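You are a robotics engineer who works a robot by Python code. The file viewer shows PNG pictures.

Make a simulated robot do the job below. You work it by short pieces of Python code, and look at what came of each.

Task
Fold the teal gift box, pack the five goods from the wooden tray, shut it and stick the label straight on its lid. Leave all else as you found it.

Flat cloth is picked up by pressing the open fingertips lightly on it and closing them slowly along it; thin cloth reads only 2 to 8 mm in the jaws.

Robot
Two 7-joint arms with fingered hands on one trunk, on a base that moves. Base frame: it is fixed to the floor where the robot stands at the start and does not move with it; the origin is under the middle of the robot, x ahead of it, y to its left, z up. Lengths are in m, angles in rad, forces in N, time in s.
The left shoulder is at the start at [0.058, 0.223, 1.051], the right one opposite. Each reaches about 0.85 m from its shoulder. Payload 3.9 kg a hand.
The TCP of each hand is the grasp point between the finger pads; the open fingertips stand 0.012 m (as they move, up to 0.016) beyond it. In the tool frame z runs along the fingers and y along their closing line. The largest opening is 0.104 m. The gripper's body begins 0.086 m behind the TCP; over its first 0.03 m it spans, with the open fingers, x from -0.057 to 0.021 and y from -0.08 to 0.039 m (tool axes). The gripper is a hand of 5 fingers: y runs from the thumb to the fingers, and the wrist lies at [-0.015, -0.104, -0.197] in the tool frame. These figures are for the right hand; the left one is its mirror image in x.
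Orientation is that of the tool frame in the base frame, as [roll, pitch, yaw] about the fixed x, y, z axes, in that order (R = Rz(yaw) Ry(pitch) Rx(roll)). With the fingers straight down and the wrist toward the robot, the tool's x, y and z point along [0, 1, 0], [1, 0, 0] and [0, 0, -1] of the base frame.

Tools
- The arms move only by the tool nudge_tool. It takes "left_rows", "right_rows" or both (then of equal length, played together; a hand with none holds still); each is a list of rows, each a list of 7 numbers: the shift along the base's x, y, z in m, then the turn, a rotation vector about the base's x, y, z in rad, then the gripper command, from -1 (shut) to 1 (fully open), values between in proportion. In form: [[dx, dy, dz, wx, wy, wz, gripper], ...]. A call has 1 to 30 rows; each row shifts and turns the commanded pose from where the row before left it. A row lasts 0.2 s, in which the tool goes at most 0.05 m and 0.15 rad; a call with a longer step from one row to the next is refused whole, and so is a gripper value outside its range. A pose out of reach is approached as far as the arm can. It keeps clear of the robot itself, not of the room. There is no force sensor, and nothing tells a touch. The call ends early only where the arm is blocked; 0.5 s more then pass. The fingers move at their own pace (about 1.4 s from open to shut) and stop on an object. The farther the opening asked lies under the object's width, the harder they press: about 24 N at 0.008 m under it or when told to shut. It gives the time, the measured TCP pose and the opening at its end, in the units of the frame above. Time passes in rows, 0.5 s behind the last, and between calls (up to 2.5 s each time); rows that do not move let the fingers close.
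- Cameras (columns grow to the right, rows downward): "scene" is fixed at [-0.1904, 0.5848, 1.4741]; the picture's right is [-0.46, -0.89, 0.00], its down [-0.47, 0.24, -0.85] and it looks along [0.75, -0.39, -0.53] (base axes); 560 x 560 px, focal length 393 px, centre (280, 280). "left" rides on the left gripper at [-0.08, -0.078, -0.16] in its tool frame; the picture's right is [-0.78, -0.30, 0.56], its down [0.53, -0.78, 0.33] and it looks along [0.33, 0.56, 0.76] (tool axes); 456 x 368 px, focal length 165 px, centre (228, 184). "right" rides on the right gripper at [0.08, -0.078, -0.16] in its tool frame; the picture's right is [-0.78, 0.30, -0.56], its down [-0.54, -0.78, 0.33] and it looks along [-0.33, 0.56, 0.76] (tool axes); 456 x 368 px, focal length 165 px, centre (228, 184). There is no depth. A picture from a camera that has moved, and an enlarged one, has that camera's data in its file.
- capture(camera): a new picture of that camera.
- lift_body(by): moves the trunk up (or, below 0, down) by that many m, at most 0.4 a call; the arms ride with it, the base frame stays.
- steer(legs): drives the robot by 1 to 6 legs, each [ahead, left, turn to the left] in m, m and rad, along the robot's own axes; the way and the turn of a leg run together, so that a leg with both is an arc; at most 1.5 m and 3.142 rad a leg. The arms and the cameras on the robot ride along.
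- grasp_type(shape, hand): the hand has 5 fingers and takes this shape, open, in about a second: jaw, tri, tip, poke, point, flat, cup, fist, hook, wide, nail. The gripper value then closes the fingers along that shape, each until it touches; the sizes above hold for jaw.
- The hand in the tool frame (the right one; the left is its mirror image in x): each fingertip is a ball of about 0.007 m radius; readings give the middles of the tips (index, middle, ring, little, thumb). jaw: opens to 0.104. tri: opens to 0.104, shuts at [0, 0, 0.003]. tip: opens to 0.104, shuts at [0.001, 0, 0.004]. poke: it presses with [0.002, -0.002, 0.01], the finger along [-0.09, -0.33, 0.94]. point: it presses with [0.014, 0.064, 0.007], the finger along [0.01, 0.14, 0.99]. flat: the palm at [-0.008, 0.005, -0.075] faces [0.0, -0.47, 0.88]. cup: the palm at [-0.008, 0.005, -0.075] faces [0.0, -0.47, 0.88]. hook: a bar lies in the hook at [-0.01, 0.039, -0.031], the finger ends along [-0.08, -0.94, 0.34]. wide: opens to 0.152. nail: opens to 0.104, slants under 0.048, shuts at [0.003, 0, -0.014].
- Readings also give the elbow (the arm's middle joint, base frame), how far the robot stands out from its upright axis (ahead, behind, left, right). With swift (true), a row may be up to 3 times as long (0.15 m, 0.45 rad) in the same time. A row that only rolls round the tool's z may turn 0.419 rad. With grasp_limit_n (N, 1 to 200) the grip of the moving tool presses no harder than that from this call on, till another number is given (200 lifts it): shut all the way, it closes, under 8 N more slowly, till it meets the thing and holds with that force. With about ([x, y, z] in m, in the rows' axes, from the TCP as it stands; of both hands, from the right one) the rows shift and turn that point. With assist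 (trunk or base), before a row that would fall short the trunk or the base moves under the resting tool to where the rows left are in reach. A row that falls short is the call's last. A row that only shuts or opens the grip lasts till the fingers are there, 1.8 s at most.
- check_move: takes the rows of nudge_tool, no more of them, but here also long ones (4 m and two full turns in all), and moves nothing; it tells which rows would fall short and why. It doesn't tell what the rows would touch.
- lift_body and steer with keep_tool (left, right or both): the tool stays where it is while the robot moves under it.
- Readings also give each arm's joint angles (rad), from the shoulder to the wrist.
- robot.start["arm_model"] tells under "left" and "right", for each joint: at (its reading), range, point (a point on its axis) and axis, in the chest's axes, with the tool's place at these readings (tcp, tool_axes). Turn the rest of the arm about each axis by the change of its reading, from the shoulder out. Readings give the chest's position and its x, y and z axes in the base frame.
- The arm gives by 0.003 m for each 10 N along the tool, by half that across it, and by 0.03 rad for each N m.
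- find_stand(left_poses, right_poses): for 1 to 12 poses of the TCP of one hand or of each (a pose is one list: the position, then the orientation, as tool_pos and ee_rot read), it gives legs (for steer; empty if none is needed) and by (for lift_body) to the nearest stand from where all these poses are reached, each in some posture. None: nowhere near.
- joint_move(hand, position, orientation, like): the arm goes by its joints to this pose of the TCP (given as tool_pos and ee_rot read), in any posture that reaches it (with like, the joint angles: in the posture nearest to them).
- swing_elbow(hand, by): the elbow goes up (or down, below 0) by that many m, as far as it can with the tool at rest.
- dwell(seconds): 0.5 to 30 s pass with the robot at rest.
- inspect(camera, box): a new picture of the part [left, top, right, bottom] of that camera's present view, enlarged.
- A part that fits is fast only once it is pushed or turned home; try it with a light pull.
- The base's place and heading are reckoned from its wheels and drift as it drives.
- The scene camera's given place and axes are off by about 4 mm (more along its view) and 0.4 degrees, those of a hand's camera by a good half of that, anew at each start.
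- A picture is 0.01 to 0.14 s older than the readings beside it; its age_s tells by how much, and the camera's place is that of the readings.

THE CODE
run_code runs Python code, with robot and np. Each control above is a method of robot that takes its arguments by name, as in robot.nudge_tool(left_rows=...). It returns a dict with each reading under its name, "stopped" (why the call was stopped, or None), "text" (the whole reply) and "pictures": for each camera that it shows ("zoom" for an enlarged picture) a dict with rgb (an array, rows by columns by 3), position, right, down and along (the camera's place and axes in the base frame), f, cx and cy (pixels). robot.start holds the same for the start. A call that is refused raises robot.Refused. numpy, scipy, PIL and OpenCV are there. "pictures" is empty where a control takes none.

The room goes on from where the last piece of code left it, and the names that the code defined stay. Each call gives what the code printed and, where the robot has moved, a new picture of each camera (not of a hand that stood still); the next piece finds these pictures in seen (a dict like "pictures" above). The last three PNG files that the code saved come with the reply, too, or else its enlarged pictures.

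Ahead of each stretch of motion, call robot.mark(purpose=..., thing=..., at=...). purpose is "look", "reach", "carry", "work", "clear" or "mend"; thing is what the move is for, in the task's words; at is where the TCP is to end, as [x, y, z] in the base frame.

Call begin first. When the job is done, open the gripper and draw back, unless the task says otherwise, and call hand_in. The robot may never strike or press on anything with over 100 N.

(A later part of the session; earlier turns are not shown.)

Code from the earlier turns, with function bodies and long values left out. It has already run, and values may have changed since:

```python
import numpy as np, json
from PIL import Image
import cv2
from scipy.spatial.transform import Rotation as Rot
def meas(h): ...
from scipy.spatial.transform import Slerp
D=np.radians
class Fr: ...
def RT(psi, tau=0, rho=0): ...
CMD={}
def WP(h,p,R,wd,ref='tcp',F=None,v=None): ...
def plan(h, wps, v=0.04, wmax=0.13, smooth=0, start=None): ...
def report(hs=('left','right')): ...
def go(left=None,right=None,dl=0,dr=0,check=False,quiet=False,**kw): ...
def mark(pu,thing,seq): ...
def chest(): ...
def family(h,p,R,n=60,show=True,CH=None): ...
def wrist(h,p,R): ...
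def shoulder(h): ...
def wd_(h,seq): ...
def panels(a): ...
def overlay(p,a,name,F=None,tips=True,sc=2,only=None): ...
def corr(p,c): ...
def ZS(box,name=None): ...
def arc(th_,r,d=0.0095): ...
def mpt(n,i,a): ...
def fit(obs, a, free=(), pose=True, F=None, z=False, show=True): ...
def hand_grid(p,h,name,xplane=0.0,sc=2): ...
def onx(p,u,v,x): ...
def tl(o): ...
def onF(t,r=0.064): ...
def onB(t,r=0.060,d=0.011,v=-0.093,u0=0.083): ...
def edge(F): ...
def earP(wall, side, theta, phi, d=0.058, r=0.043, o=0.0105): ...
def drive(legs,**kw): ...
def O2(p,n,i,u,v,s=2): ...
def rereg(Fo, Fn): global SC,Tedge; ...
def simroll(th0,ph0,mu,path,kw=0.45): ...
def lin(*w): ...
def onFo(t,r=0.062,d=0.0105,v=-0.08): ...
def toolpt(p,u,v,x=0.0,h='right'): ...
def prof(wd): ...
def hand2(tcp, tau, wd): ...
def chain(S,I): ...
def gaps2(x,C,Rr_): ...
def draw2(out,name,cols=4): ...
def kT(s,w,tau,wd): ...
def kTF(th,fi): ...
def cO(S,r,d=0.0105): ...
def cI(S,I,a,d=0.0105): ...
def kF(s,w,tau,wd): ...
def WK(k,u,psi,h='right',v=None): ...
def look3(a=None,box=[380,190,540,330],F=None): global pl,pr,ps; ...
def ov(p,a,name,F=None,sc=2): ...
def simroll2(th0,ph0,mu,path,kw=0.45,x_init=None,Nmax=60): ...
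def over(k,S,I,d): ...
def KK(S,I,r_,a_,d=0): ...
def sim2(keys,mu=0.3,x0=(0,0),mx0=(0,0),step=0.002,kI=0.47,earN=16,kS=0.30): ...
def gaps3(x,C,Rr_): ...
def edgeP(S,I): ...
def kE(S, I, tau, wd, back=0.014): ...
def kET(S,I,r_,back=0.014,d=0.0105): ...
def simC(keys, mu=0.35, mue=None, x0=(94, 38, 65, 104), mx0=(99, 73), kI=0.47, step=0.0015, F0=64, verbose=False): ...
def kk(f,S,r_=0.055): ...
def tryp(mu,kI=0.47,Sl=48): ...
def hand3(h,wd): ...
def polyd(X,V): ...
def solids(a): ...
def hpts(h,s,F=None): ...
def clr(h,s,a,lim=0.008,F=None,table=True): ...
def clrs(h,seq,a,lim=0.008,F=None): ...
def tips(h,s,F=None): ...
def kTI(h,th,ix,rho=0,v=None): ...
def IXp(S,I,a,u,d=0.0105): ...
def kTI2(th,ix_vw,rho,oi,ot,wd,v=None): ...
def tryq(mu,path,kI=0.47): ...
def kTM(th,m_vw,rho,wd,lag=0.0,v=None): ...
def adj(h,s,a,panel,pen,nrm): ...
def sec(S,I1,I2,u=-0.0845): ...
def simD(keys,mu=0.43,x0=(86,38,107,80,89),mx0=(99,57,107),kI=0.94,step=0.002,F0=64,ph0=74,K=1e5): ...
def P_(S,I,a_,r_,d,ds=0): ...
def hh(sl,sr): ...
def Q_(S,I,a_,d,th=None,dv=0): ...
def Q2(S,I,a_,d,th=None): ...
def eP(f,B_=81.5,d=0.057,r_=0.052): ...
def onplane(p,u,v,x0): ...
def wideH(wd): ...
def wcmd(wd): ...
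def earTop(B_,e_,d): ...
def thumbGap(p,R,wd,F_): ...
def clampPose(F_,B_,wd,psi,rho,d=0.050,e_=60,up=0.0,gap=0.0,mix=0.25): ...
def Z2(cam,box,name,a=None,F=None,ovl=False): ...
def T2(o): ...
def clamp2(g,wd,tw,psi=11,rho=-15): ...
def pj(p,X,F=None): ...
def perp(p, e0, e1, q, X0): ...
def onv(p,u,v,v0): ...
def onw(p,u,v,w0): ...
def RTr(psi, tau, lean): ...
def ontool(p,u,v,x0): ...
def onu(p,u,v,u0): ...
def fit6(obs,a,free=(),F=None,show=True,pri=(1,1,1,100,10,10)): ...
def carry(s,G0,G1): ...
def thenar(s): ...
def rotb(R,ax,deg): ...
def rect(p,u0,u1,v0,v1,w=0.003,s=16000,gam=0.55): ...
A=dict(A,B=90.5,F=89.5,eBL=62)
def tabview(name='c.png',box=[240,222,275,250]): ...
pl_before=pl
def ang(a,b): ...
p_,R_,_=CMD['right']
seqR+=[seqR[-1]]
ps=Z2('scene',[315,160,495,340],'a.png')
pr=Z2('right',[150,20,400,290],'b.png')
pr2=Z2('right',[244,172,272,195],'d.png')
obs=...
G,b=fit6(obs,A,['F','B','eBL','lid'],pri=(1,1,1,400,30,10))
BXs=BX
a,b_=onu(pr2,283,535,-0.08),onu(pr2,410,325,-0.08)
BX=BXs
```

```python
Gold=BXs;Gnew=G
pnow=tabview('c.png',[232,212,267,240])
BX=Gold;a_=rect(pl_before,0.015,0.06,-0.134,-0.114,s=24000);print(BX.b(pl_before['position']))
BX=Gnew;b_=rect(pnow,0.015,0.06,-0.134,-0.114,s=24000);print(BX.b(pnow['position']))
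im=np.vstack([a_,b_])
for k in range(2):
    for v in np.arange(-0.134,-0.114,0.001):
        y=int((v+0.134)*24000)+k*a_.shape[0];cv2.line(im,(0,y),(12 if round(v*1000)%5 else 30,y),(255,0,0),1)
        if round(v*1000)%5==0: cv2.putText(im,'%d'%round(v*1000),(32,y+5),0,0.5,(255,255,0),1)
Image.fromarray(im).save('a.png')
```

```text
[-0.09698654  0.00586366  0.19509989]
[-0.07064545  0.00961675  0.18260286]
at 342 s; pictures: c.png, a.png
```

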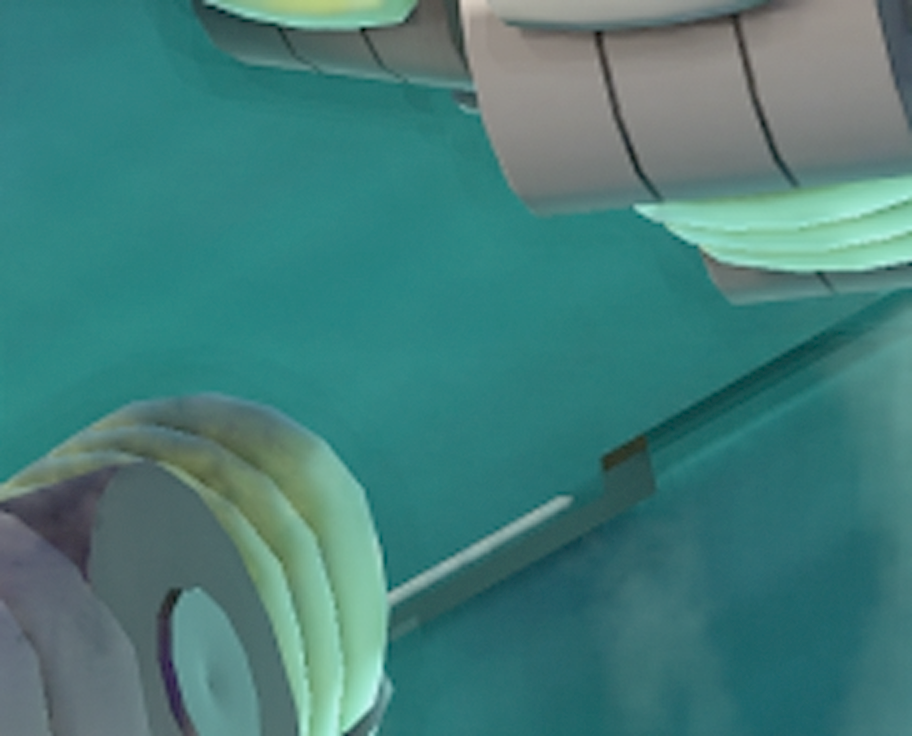

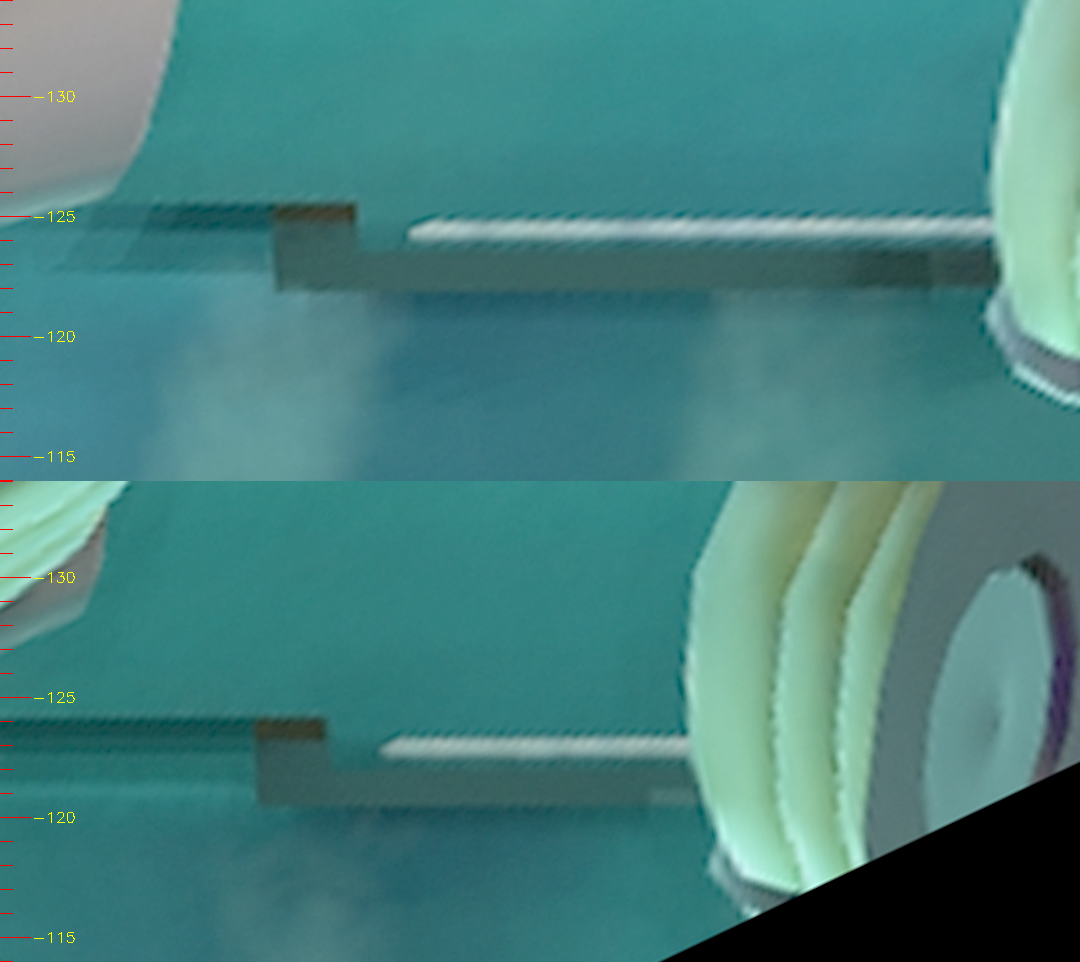

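```python
BX=Fr(Gnew.O.copy(),Gnew.th);BX.O[2]=0.8015;A=dict(A,F=86.4,B=89.5,eBL=58.5,lid=1)
print(np.degrees(BX.th),edge(BX),BX.b(shoulder('left')),BX.b(shoulder('right')))
sr=(*meas('right'),0.009)
pb=BX.b(CMD['left'][0]);Rb=BX.R.T@CMD['left'][1];Rf=RT(-20,42,0);sl_=Slerp([0,1],Rot.from_matrix([Rb,Rf]));Rs=lambda f:sl_(f).as_matrix()
wl=[WP('left',pb+[0,-0.004,0.02],Rb,0.036,v=0.02),WP('left',pb+[0,0.0,0.046],Rb,0.032,v=0.02),WP('left',[0.005,-0.04,0.115],Rs(0.15),0.02),WP('left',[-0.07,-0.01,0.115],Rs(0.55),0.012),WP('left',[-0.125,-0.05,0.09],Rs(0.9),0.012),WP('left',[-0.119,-0.108,0.053],Rf,0.012,v=0.02)]
seqL=plan('left',wl,smooth=1)
clrs('left',seqL,A);print([hh(s,sr)[0] for s in seqL])
for du in(0,0.008,0.012): 
    s=WP('left',[-0.119+du,-0.108,0.053],Rf,0.012);print(du,clr('left',s,dict(A,F=90)),hh(s,sr),tips('left',s))
r=go(left=seqL,check=True)
```

```text
9.414595471148395 (np.float64(-0.12530696719528048), np.float64(-0.08622133668471482)) [-0.48755257  0.39756248  0.24964146] [-0.63907998 -0.0220315   0.25006225]
0 [ 0.026 -0.113  0.082] 0.621 {'little-lid': 7, 'palm3-lid': 7, 'middle-eBR': 6, 'little-fR': 8, 'middle-SR': 1, 'index-SR': 1, 'ring-SR': 5}
1 [ 0.024 -0.106  0.099] 0.615 {}
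2 [ 0.018 -0.084  0.109] 0.587 {}
3 [ 0.006 -0.055  0.114] 0.545 {}
4 [-0.01  -0.036  0.115] 0.502 {}
5 [-0.029 -0.026  0.115] 0.463 {}
6 [-0.048 -0.019  0.115] 0.428 {}
7 [-0.067 -0.015  0.113] 0.4 {}
8 [-0.084 -0.021  0.108] 0.386 {}
9 [-0.101 -0.032  0.101] 0.384 {}
10 [-0.115 -0.045  0.093] 0.392 {}
11 [-0.122 -0.059  0.084] 0.409 {}
12 [-0.122 -0.075  0.074] 0.428 {'ring-F': 4}
13 [-0.121 -0.091  0.064] 0.449 {'middle-F': 8, 'ring-F': 3, 'little-F': 5}
14 [-0.119 -0.108  0.053] 0.471 {'middle-F': 7, 'ring-F': 3, 'little-F': 5}
[np.float64(0.018), np.float64(0.018), np.float64(0.013), np.float64(0.027), np.float64(0.04), np.float64(0.047), np.float64(0.053), np.float64(0.058), np.float64(0.056), np.float64(0.05), np.float64(0.045), np.float64(0.04), np.float64(0.034), np.float64(0.024), np.float64(0.02)]
0 {'ring-F': 7} (np.float64(0.02), np.str_('middle'), np.str_('index')) {'thumb': array([-0.127, -0.105,  0.042]), 'index': array([-0.11 , -0.118,  0.059]), 'middle': array([-0.104, -0.102,  0.059]), 'ring': array([-0.1  , -0.085,  0.062])}
0.008 {'middle-F': 3, 'ring-F': -1, 'little-F': 2} (np.float64(0.012), np.str_('middle'), np.str_('index')) {'thumb': array([-0.119, -0.105,  0.042]), 'index': array([-0.102, -0.118,  0.059]), 'middle': array([-0.096, -0.102,  0.059]), 'ring': array([-0.092, -0.085,  0.062])}
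0.012 {'middle-F': -1, 'index-F': 5, 'ring-F': -5, 'little-F': -2} (np.float64(0.008), np.str_('middle'), np.str_('index')) {'thumb': array([-0.115, -0.105,  0.042]), 'index': array([-0.098, -0.118,  0.059]), 'middle': array([-0.092, -0.102,  0.059]), 'ring': array([-0.088, -0.085,  0.062])}
15 rows: every row is in reach
left fingertips at the last pose, as now bent (base frame): [[0.499, -0.474, 0.868], [0.503, -0.458, 0.866], [0.503, -0.441, 0.872], [0.499, -0.425, 0.882], [0.465, -0.461, 0.837]]
at 342 s; pictures: scene
```

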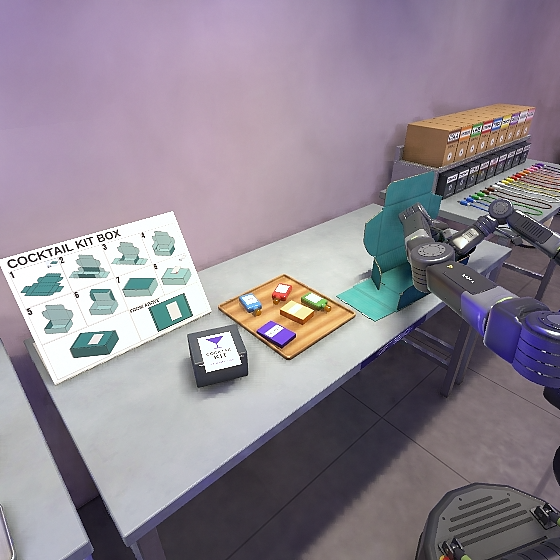

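```python
Rf=RT(-6,38,0);sl_=Slerp([0,1],Rot.from_matrix([Rb,Rf]))
pF=np.array([-0.118,-0.126,0.055])
wl=[WP('left',pb+[0,-0.004,0.02],Rb,0.036,v=0.02),WP('left',pb+[0,0.0,0.046],Rb,0.032,v=0.02),WP('left',[0.005,-0.04,0.115],Rs(0.15),0.02),WP('left',[-0.07,-0.01,0.115],Rs(0.5),0.012),WP('left',[-0.128,-0.055,0.09],Rs(0.85),0.012),WP('left',pF,Rf,0.012,v=0.025)]
seqL=plan('left',wl,smooth=1)
print([clr('left',s,A) for s in seqL[-5:]]);print([float(hh(s,sr)[0]) for s in seqL])
for du in(0.008,0.012,0.016): 
    s=WP('left',pF+[du,0,0],Rf,0.012);print(du,clr('left',s,dict(A,F=90)),hh(s,sr),tips('left',s))
r=go(left=seqL,check=True)
if 'every row' in r['text']:
    mark('reach','front wall of the gift box',seqL);go(left=seqL)
    pa=Z2('scene',[412,225,452,265],'a.png');pr=Z2('right',[168,130,308,243],'b.png')
```

```text
[{}, {}, {}, {'ring-F': 8}, {'middle-F': 7, 'ring-F': 7}]
[0.018, 0.019, 0.013, 0.025, 0.039, 0.045, 0.05, 0.056, 0.057, 0.054, 0.047, 0.043, 0.037, 0.029, 0.019, 0.017]
0.008 {'middle-F': 3, 'index-F': 7, 'ring-F': 3, 'index-SR': 6} (np.float64(0.009), np.str_('middle'), np.str_('palm1')) {'thumb': array([-0.119, -0.125,  0.045]), 'index': array([-0.099, -0.133,  0.06 ]), 'middle': array([-0.096, -0.116,  0.06 ]), 'ring': array([-0.096, -0.099,  0.064])}
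0.012 {'middle-F': -1, 'index-F': 4, 'ring-F': -1, 'little-F': 5, 'middle-eFR': 6, 'index-eFR': 4, 'middle-SR': 7, 'index-SR': 2, 'middle-IR': 5} (np.float64(0.005), np.str_('middle'), np.str_('palm1')) {'thumb': array([-0.115, -0.125,  0.045]), 'index': array([-0.095, -0.133,  0.06 ]), 'middle': array([-0.092, -0.116,  0.06 ]), 'ring': array([-0.092, -0.099,  0.064])}
0.016 {'middle-F': -5, 'index-F': 1, 'ring-F': -5, 'little-F': 1, 'middle-eFR': 3, 'index-eFR': 1, 'middle-SR': 6, 'index-SR': -2, 'middle-IR': 1} (np.float64(0.001), np.str_('middle'), np.str_('palm1')) {'thumb': array([-0.111, -0.125,  0.045]), 'index': array([-0.091, -0.133,  0.06 ]), 'middle': array([-0.088, -0.116,  0.06 ]), 'ring': array([-0.088, -0.099,  0.064])}
16 rows: every row is in reach
left fingertips at the last pose, as now bent (base frame): [[0.506, -0.486, 0.869], [0.505, -0.47, 0.867], [0.502, -0.453, 0.873], [0.495, -0.439, 0.883], [0.467, -0.482, 0.84]]
left tcp [-0.121  -0.1254  0.057 ] err mm [-3.   0.6  2. ] rot deg [ 0.1 -0.2  0. ] w 0.0108 elbow [-0.242  0.205  0.17 ] q [1.492, -0.237, -1.634, 1.319, 0.047, -1.789, 1.695]
    idx [-0.1087 -0.1334  0.0627] mid [-0.1076 -0.1149  0.0622] thumb [-0.1302 -0.1241  0.0459]
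right tcp [-0.0324 -0.1281  0.0175] err mm [-0.1  0.1 -1. ] rot deg [ 0.1 -0.1  0.2] w 0.0098 elbow [-0.395 -0.21   0.143] q [1.339, 0.321, -0.723, 0.916, 1.463, -1.438, -1.543]
    idx [-0.0353 -0.1157  0.0118] mid [-0.0198 -0.1189  0.019 ] thumb [-0.0336 -0.1348  0.0162]
t 346.7 chest [-0.0461, -0.2406, 1.0572]
at 347 s; pictures: scene, left, a.png, b.png
```

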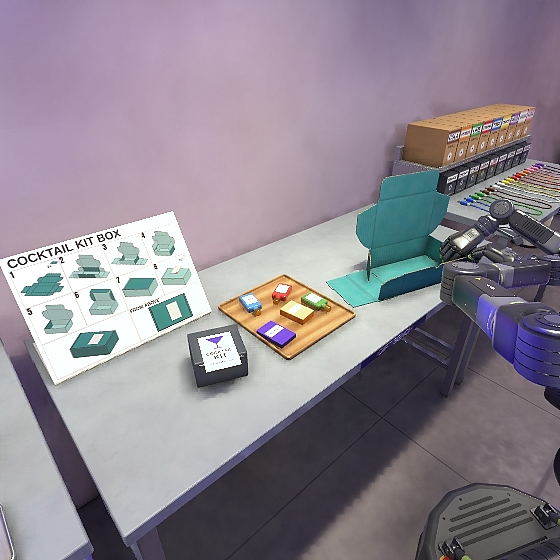

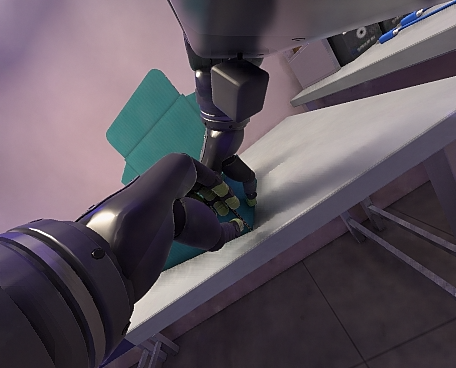

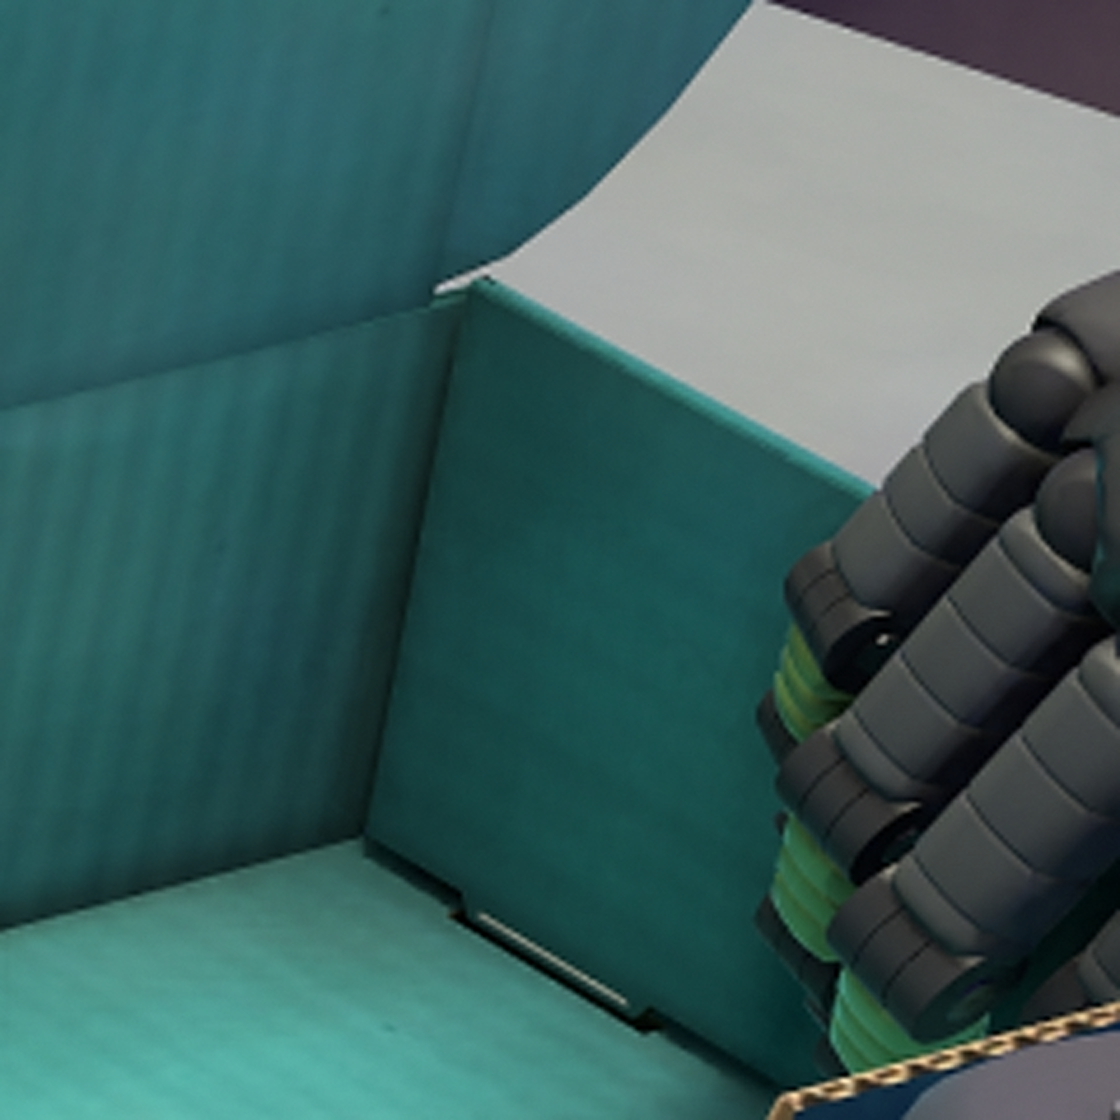

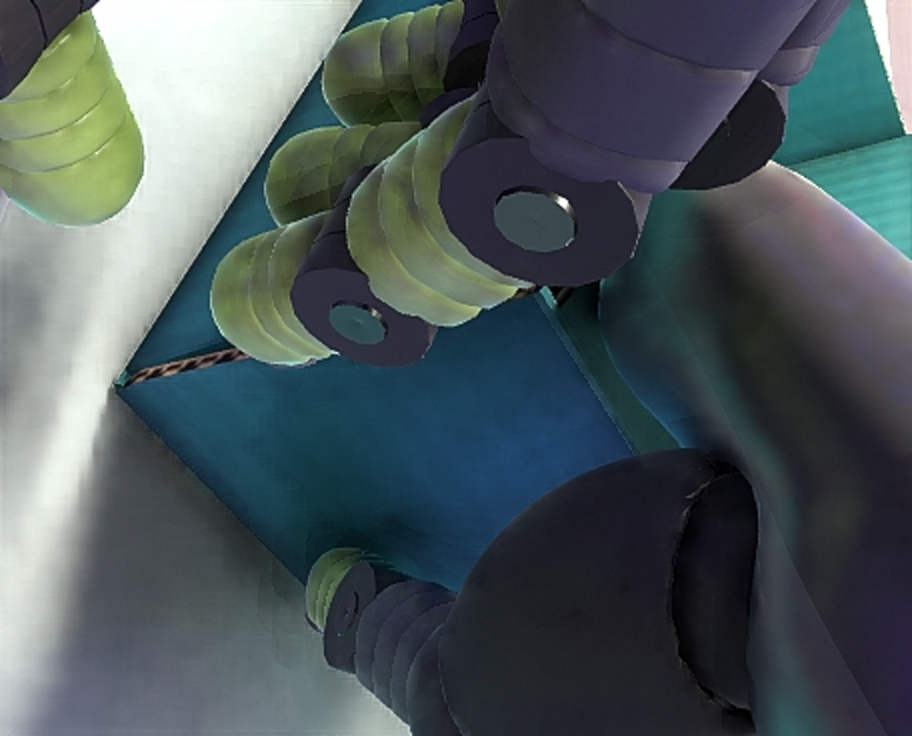

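```python
ps=Z2('scene',[315,160,495,340],'a.png');pl=Z2('left',[215,180,285,250],'c.png')
```

```text
at 347 s; pictures: a.png, c.png
```

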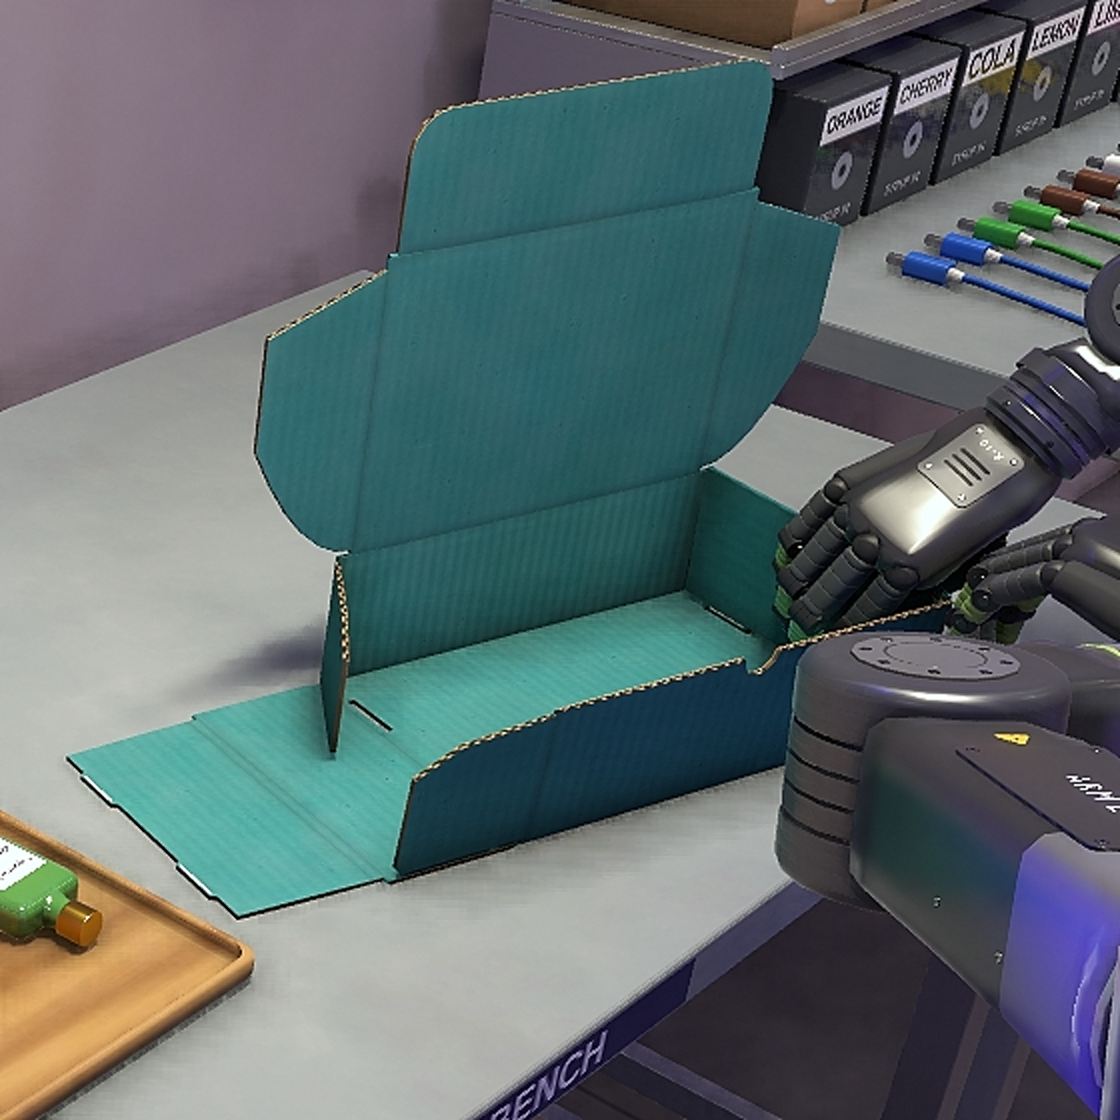

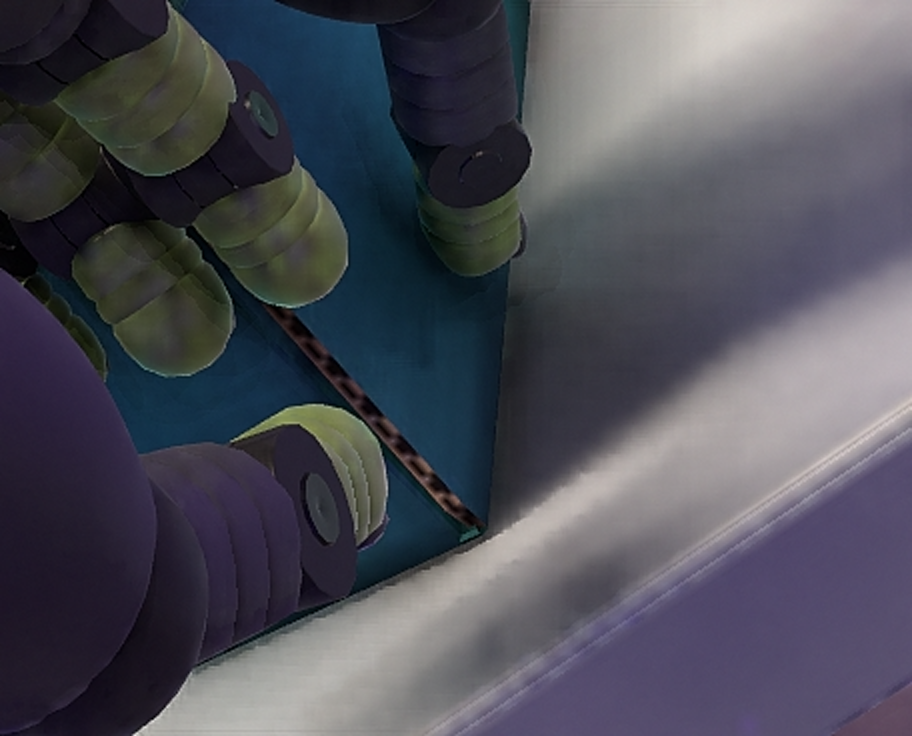

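```python
obs=[O2(ps,'IL',1,239,915),O2(ps,'IL',2,66,758),O2(ps,'SL',2,192,716),O2(ps,'eBL',1,333,751),O2(ps,'eBL',2,346,656),O2(ps,'lid',2,389,255),O2(ps,'lid',3,760,188),O2(ps,'fR',4,840,225),O2(ps,'fL',4,270,339),O2(ps,'eFL',2,414,779),O2(ps,'eFL',1,395,867),O2(ps,'slotL1','c',371,715),
     O2(pr,'SR',0,118,383),O2(pr,'SR',1,538,284),O2(pl,'SR',0,478,530)]
G,b=fit6(obs,A,['F','B','eBL','lid'],pri=(1,1,1,400,30,10))
G,b=fit(obs,A,['F','B','eBL','lid']);BX=G;A=dict(b);report()
print(clr('left',(*meas('left'),0.012),A))
```

```text
shift [ 0.0239 -0.0098 -0.0007] turn -11.57 roll,pitch [-0.12 -0.08] {'F': 85.1, 'B': 89.3, 'eBL': 58.6, 'lid': 1.7} res mm [ 0.3 -0.3  0.8 -1.5  0.7 -1.4  0.3  0.  -0.3  0.2  1.   2.  -1.6  0.2
  0.  -0.4 -0.7  0.8  0.7 -0.9 -0.5  1.5 -0.8 -0.8 -1.7 -0.4 -0.4  0.1
 -1.6 -0.9]
shift [ 0.0236 -0.0089 -0.    ] turn -11.4 heading -1.98 {'F': np.float64(85.2), 'B': np.float64(89.5), 'eBL': np.float64(58.5), 'lid': np.float64(1.6)} res mm [ 0.8 -0.6  0.7 -1.6  0.5 -1.5  0.2  0.  -0.2  0.2  1.3  1.7 -1.6  0.1
 -0.2 -0.4 -0.4  0.4  1.2 -1.4 -0.1  1.2 -0.9 -1.  -1.2 -1.   0.1 -0.3
 -2.4 -0.9]
left tcp [-0.1187 -0.1427  0.057 ] err mm [-3.  0.  2.] rot deg [ 0.1 -0.2  0. ] w 0.0108 elbow [-0.303  0.158  0.17 ] q [1.492, -0.237, -1.634, 1.319, 0.047, -1.789, 1.695]
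    idx [-0.105  -0.1482  0.0627] mid [-0.1076 -0.1298  0.0622] thumb [-0.128  -0.1433  0.0459]
right tcp [-0.0313 -0.1279  0.0175] err mm [-0.1  0.1 -1. ] rot deg [ 0.1 -0.1  0.2] w 0.0098 elbow [-0.37  -0.28   0.143] q [1.339, 0.321, -0.723, 0.916, 1.463, -1.438, -1.543]
    idx [-0.0366 -0.1164  0.0118] mid [-0.0208 -0.1164  0.019 ] thumb [-0.0312 -0.1347  0.0162]
t 346.7 chest [-0.0461, -0.2406, 1.0572]
{}
at 347 s; pictures: none, as the robot has not moved
```

```python
Rf=RT(-4,38,0);pF=np.array([-0.116,-0.124,0.053])
seqL=plan('left',[WP('left',pF,Rf,0.012,v=0.012),WP('left',pF+[0.015,0,0],Rf,0.012,v=0.004)]);seqL+=[seqL[-1]]
sr=(*meas('right'),0.009);print(hh(seqL[-1],sr),clr('left',seqL[-1],dict(A,F=90)))
r=go(left=seqL,check=True)
if 'every row' in r['text']:
    mark('work','front wall of the gift box',seqL);go(left=seqL)
    ps=Z2('scene',[315,160,495,340],'a.png',ovl=True);pr=Z2('right',[168,130,308,243],'b.png')
```

```text
(np.float64(0.0), np.str_('middle'), np.str_('index')) {'middle-F': -5, 'index-F': -2, 'ring-F': -5, 'little-F': 2, 'middle-eFR': 5, 'index-eFR': -1, 'middle-SR': 8, 'index-SR': -4, 'middle-IR': 2, 'index-IR': 6}
7 rows: every row is in reach
left fingertips at the last pose, as now bent (base frame): [[0.511, -0.47, 0.86], [0.513, -0.453, 0.86], [0.513, -0.436, 0.864], [0.509, -0.422, 0.874], [0.49, -0.462, 0.844]]
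left tcp [-0.104  -0.1254  0.053 ] err mm [-3.  -1.4  0. ] rot deg [ 0.3 -0.4 -0.1] w 0.0115 elbow [-0.283  0.207  0.159] q [1.45, -0.072, -1.592, 1.494, -0.031, -1.637, 1.606]
    idx [-0.0914 -0.1331  0.0587] mid [-0.0937 -0.1156  0.0563] thumb [-0.1132 -0.1244  0.0419]
right tcp [-0.0298 -0.1291  0.0181] err mm [ 1.4 -1.1 -0.4] rot deg [ 0.1 -0.1 -0. ] w 0.0097 elbow [-0.372 -0.279  0.142] q [1.34, 0.319, -0.721, 0.908, 1.463, -1.435, -1.55]
    idx [-0.035  -0.1175  0.0124] mid [-0.0192 -0.1176  0.0196] thumb [-0.0297 -0.1358  0.0168]
t 348.6 chest [-0.0465, -0.2401, 1.0575]
at 349 s; pictures: scene, left, a.png, b.png
```

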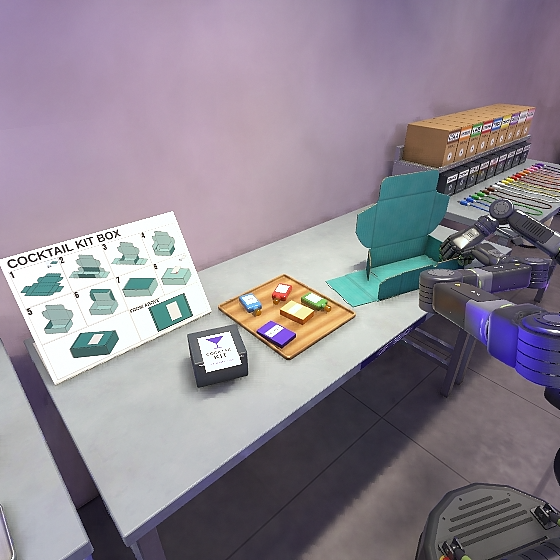

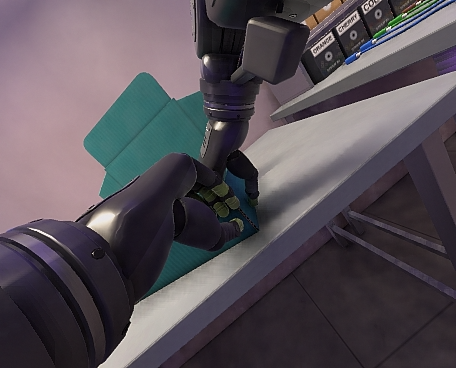

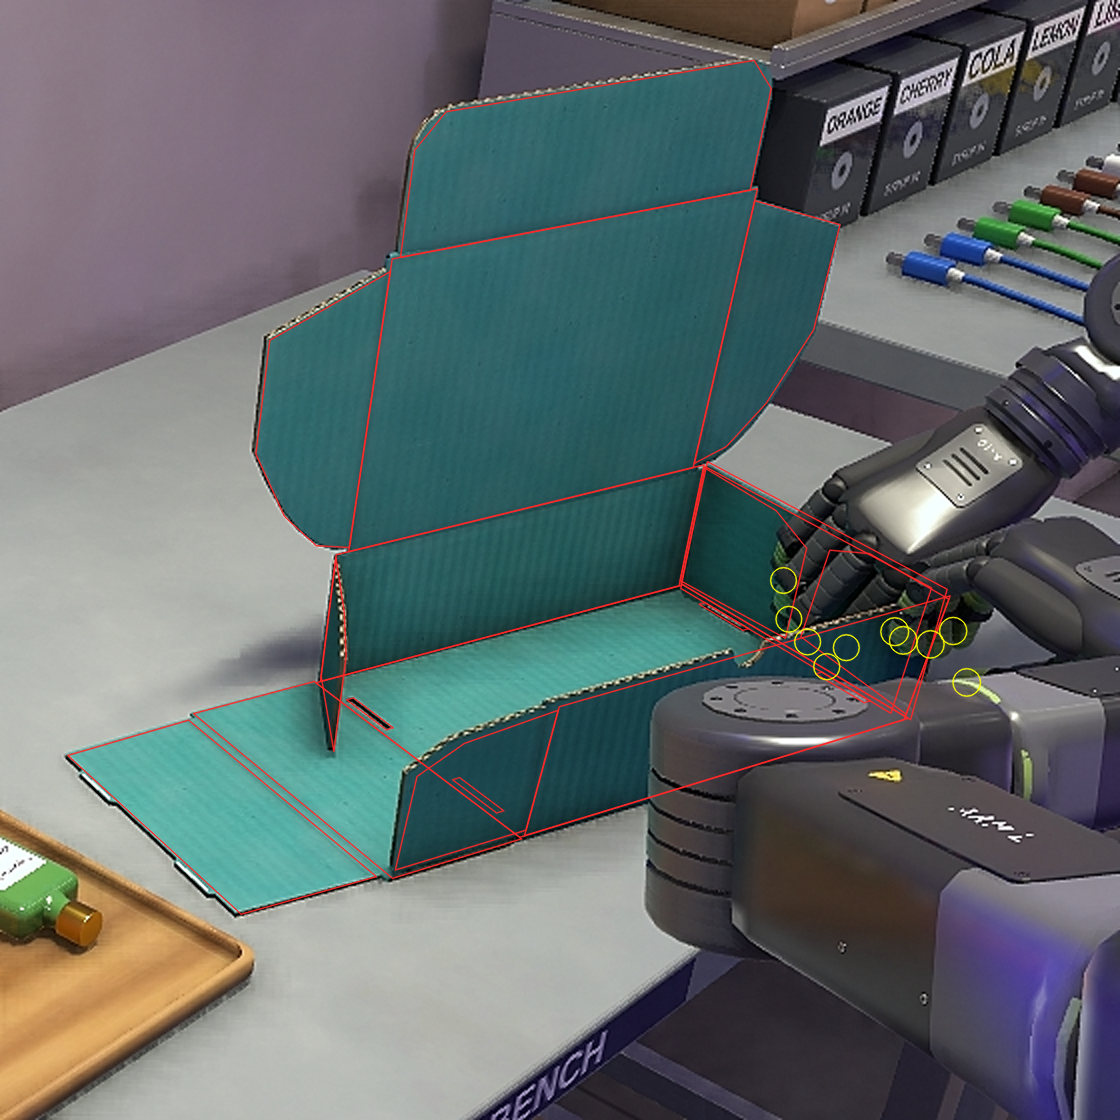

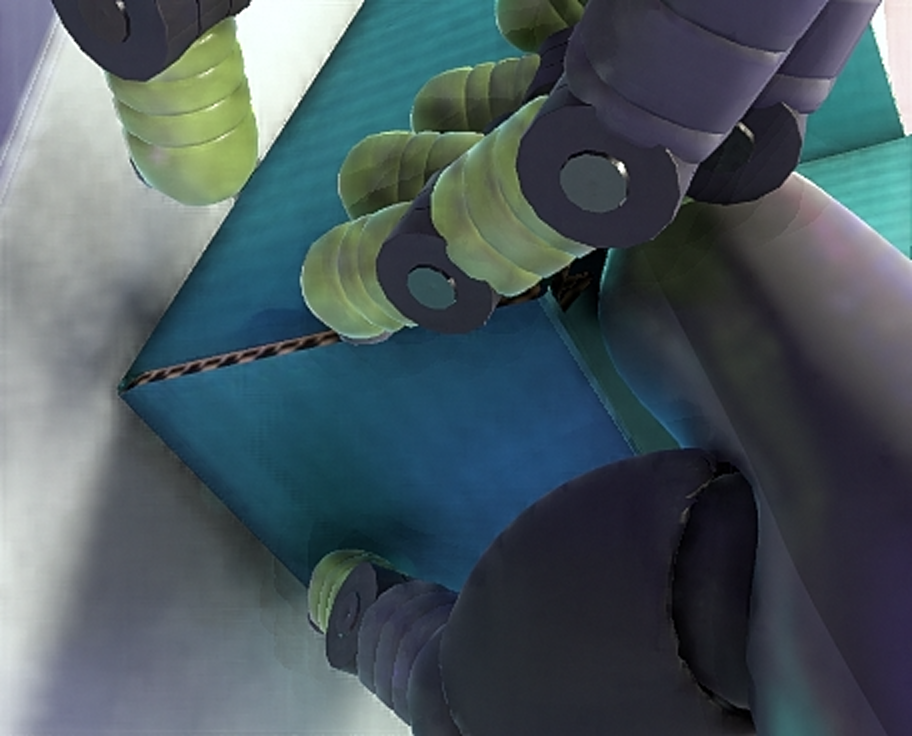

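```python
ps=Z2('scene',[315,160,495,340],'a.png')
obs=[O2(ps,'IL',1,237,912),O2(ps,'IL',2,65,755),O2(ps,'SL',2,190,713),O2(ps,'lid',2,386,255),O2(ps,'lid',3,758,187),O2(ps,'eFL',2,404,772),O2(ps,'eFL',1,391,868),O2(ps,'slotL1','c',369,712),O2(pr,'SR',0,122,386)]
G,b=fit(obs,A,['F','B']);BX=G;A=dict(b)
pR,RR,_=CMD['right'];Rz=Rot.from_euler('z',D(14)).as_matrix();sR=(pR+BX.R@np.array([0,0,0.001]),Rz@RR,0.0)
Gt=Fr(pR+Rot.from_euler('z',D(12)).as_matrix()@(BX.O-pR),BX.th+D(12));Gt.O[2]=BX.O[2]
Rp=RT(-88,17,4);pL,RL,_=CMD['left'];sl_=Slerp([0,1],Rot.from_matrix([RL,Gt.R@Rp]));Rs=lambda f:sl_(f).as_matrix()
hov=WP('left',[0.029,-0.120,0.106],Rp,0.032,ref='im',F=Gt,v=0.02)
wl=[(BX.w([-0.128,-0.10,0.066]),Rs(0.05),0.012,0.02),(BX.w([-0.135,-0.05,0.10]),Rs(0.2),0.012,None),(Gt.w([-0.07,-0.01,0.118]),Rs(0.5),0.02,None),(Gt.w([0.008,-0.04,0.118]),Rs(0.87),0.032,None),hov]
seqL=plan('left',wl,smooth=1);seqR=plan('right',[(*sR,0.01)],wmax=0.035)
sq=[seqR[0]]*3+seqR+[seqR[-1]]*30
print([float(hh(s,(q[0],q[1],0.009))[0]) for s,q in zip(seqL,sq)])
for i,s in enumerate(seqL): print(i,round(np.linalg.norm(wrist('left',s[0],s[1])-shoulder('left')),3),clr('left',s,A) if i<7 else '',clr('left',s,A,F=Gt) if i>3 else '')
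r=go(left=seqL,right=seqR,dr=3,check=True)
```

```text
shift [ 0.0022  0.0002 -0.    ] turn 0.05 heading -1.93 {'F': np.float64(90.1), 'B': np.float64(89.7)} res mm [ 0.5 -0.2 -0.1 -0.9  0.2 -0.8  1.6  1.3 -2.   0.2  1.3 -1.7  0.3 -0.4
 -1.3 -0.3 -0.3 -2. ]
[0.014, 0.028, 0.042, 0.054, 0.06, 0.06, 0.058, 0.053, 0.045, 0.039, 0.031, 0.023, 0.019, 0.022]
0 0.472 {} 
1 0.446 {} 
2 0.411 {} 
3 0.39 {} 
4 0.386 {} {}
5 0.395 {} {}
6 0.413 {} {}
7 0.442  {}
8 0.477  {}
9 0.514  {}
10 0.547  {}
11 0.57  {}
12 0.592  {}
13 0.615  {'little-lid': 5, 'palm3-lid': 5, 'little-fR': 7}
14 rows: every row is in reach
left fingertips at the last pose, as now bent (base frame): [[0.619, -0.443, 0.904], [0.635, -0.436, 0.906], [0.652, -0.435, 0.911], [0.664, -0.431, 0.924], [0.62, -0.416, 0.898]]
right fingertips at the last pose, as now bent (base frame): [[0.562, -0.46, 0.815], [0.577, -0.455, 0.822], [0.591, -0.452, 0.829], [0.601, -0.449, 0.848], [0.571, -0.476, 0.819]]
at 349 s; pictures: scene, a.png
```

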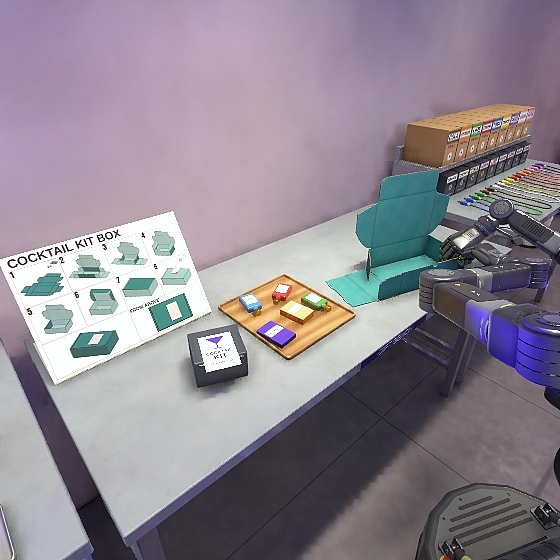

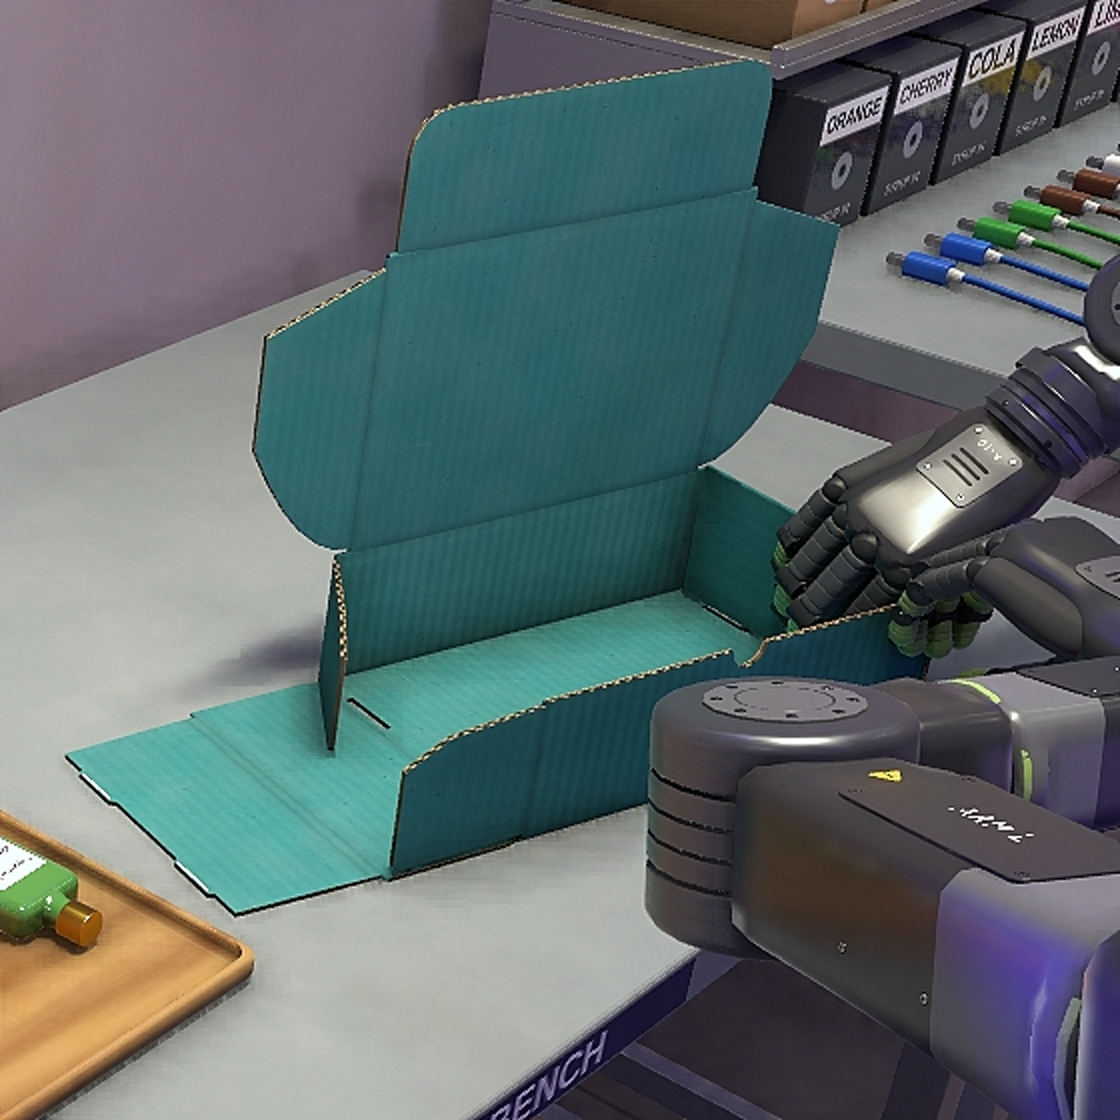

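```python
wl[-1]=WP('left',[0.025,-0.119,0.105],Rp,0.032,ref='im',F=Gt,v=0.02)
seqL=plan('left',wl,smooth=1)
mark('reach','right side wall of the gift box',seqL);go(left=seqL,right=seqR,dr=3)
ps=Z2('scene',[315,160,495,340],'a.png');pl=Z2('left',[200,170,300,262],'c.png');pr=Z2('right',[168,130,308,243],'b.png')
```

```text
left tcp [ 0.0122 -0.0855  0.1005] err mm [-1.8 -0.4 -1.4] rot deg [-0.1 -0.1 -0.1] w 0.0318 elbow [-0.261  0.259  0.24 ] q [1.689, 0.091, -1.375, 0.691, 1.969, -0.869, -0.822]
    idx [ 0.0114 -0.1096  0.1031] mid [ 0.0286 -0.1057  0.1045] thumb [ 0.0076 -0.0643  0.0903]
right tcp [-0.0337 -0.128   0.0191] err mm [-0.1  0.2 -0.4] rot deg [-0.1  0.3 -0.1] w 0.0093 elbow [-0.355 -0.251  0.174] q [1.449, 0.225, -0.73, 0.614, 1.517, -1.597, -1.88]
    idx [-0.0401 -0.1166  0.0142] mid [-0.0255 -0.1146  0.021 ] thumb [-0.0319 -0.1345  0.0179]
t 352.6 chest [-0.0452, -0.24, 1.0566]
at 353 s; pictures: scene, right, left, a.png, c.png, b.png
```

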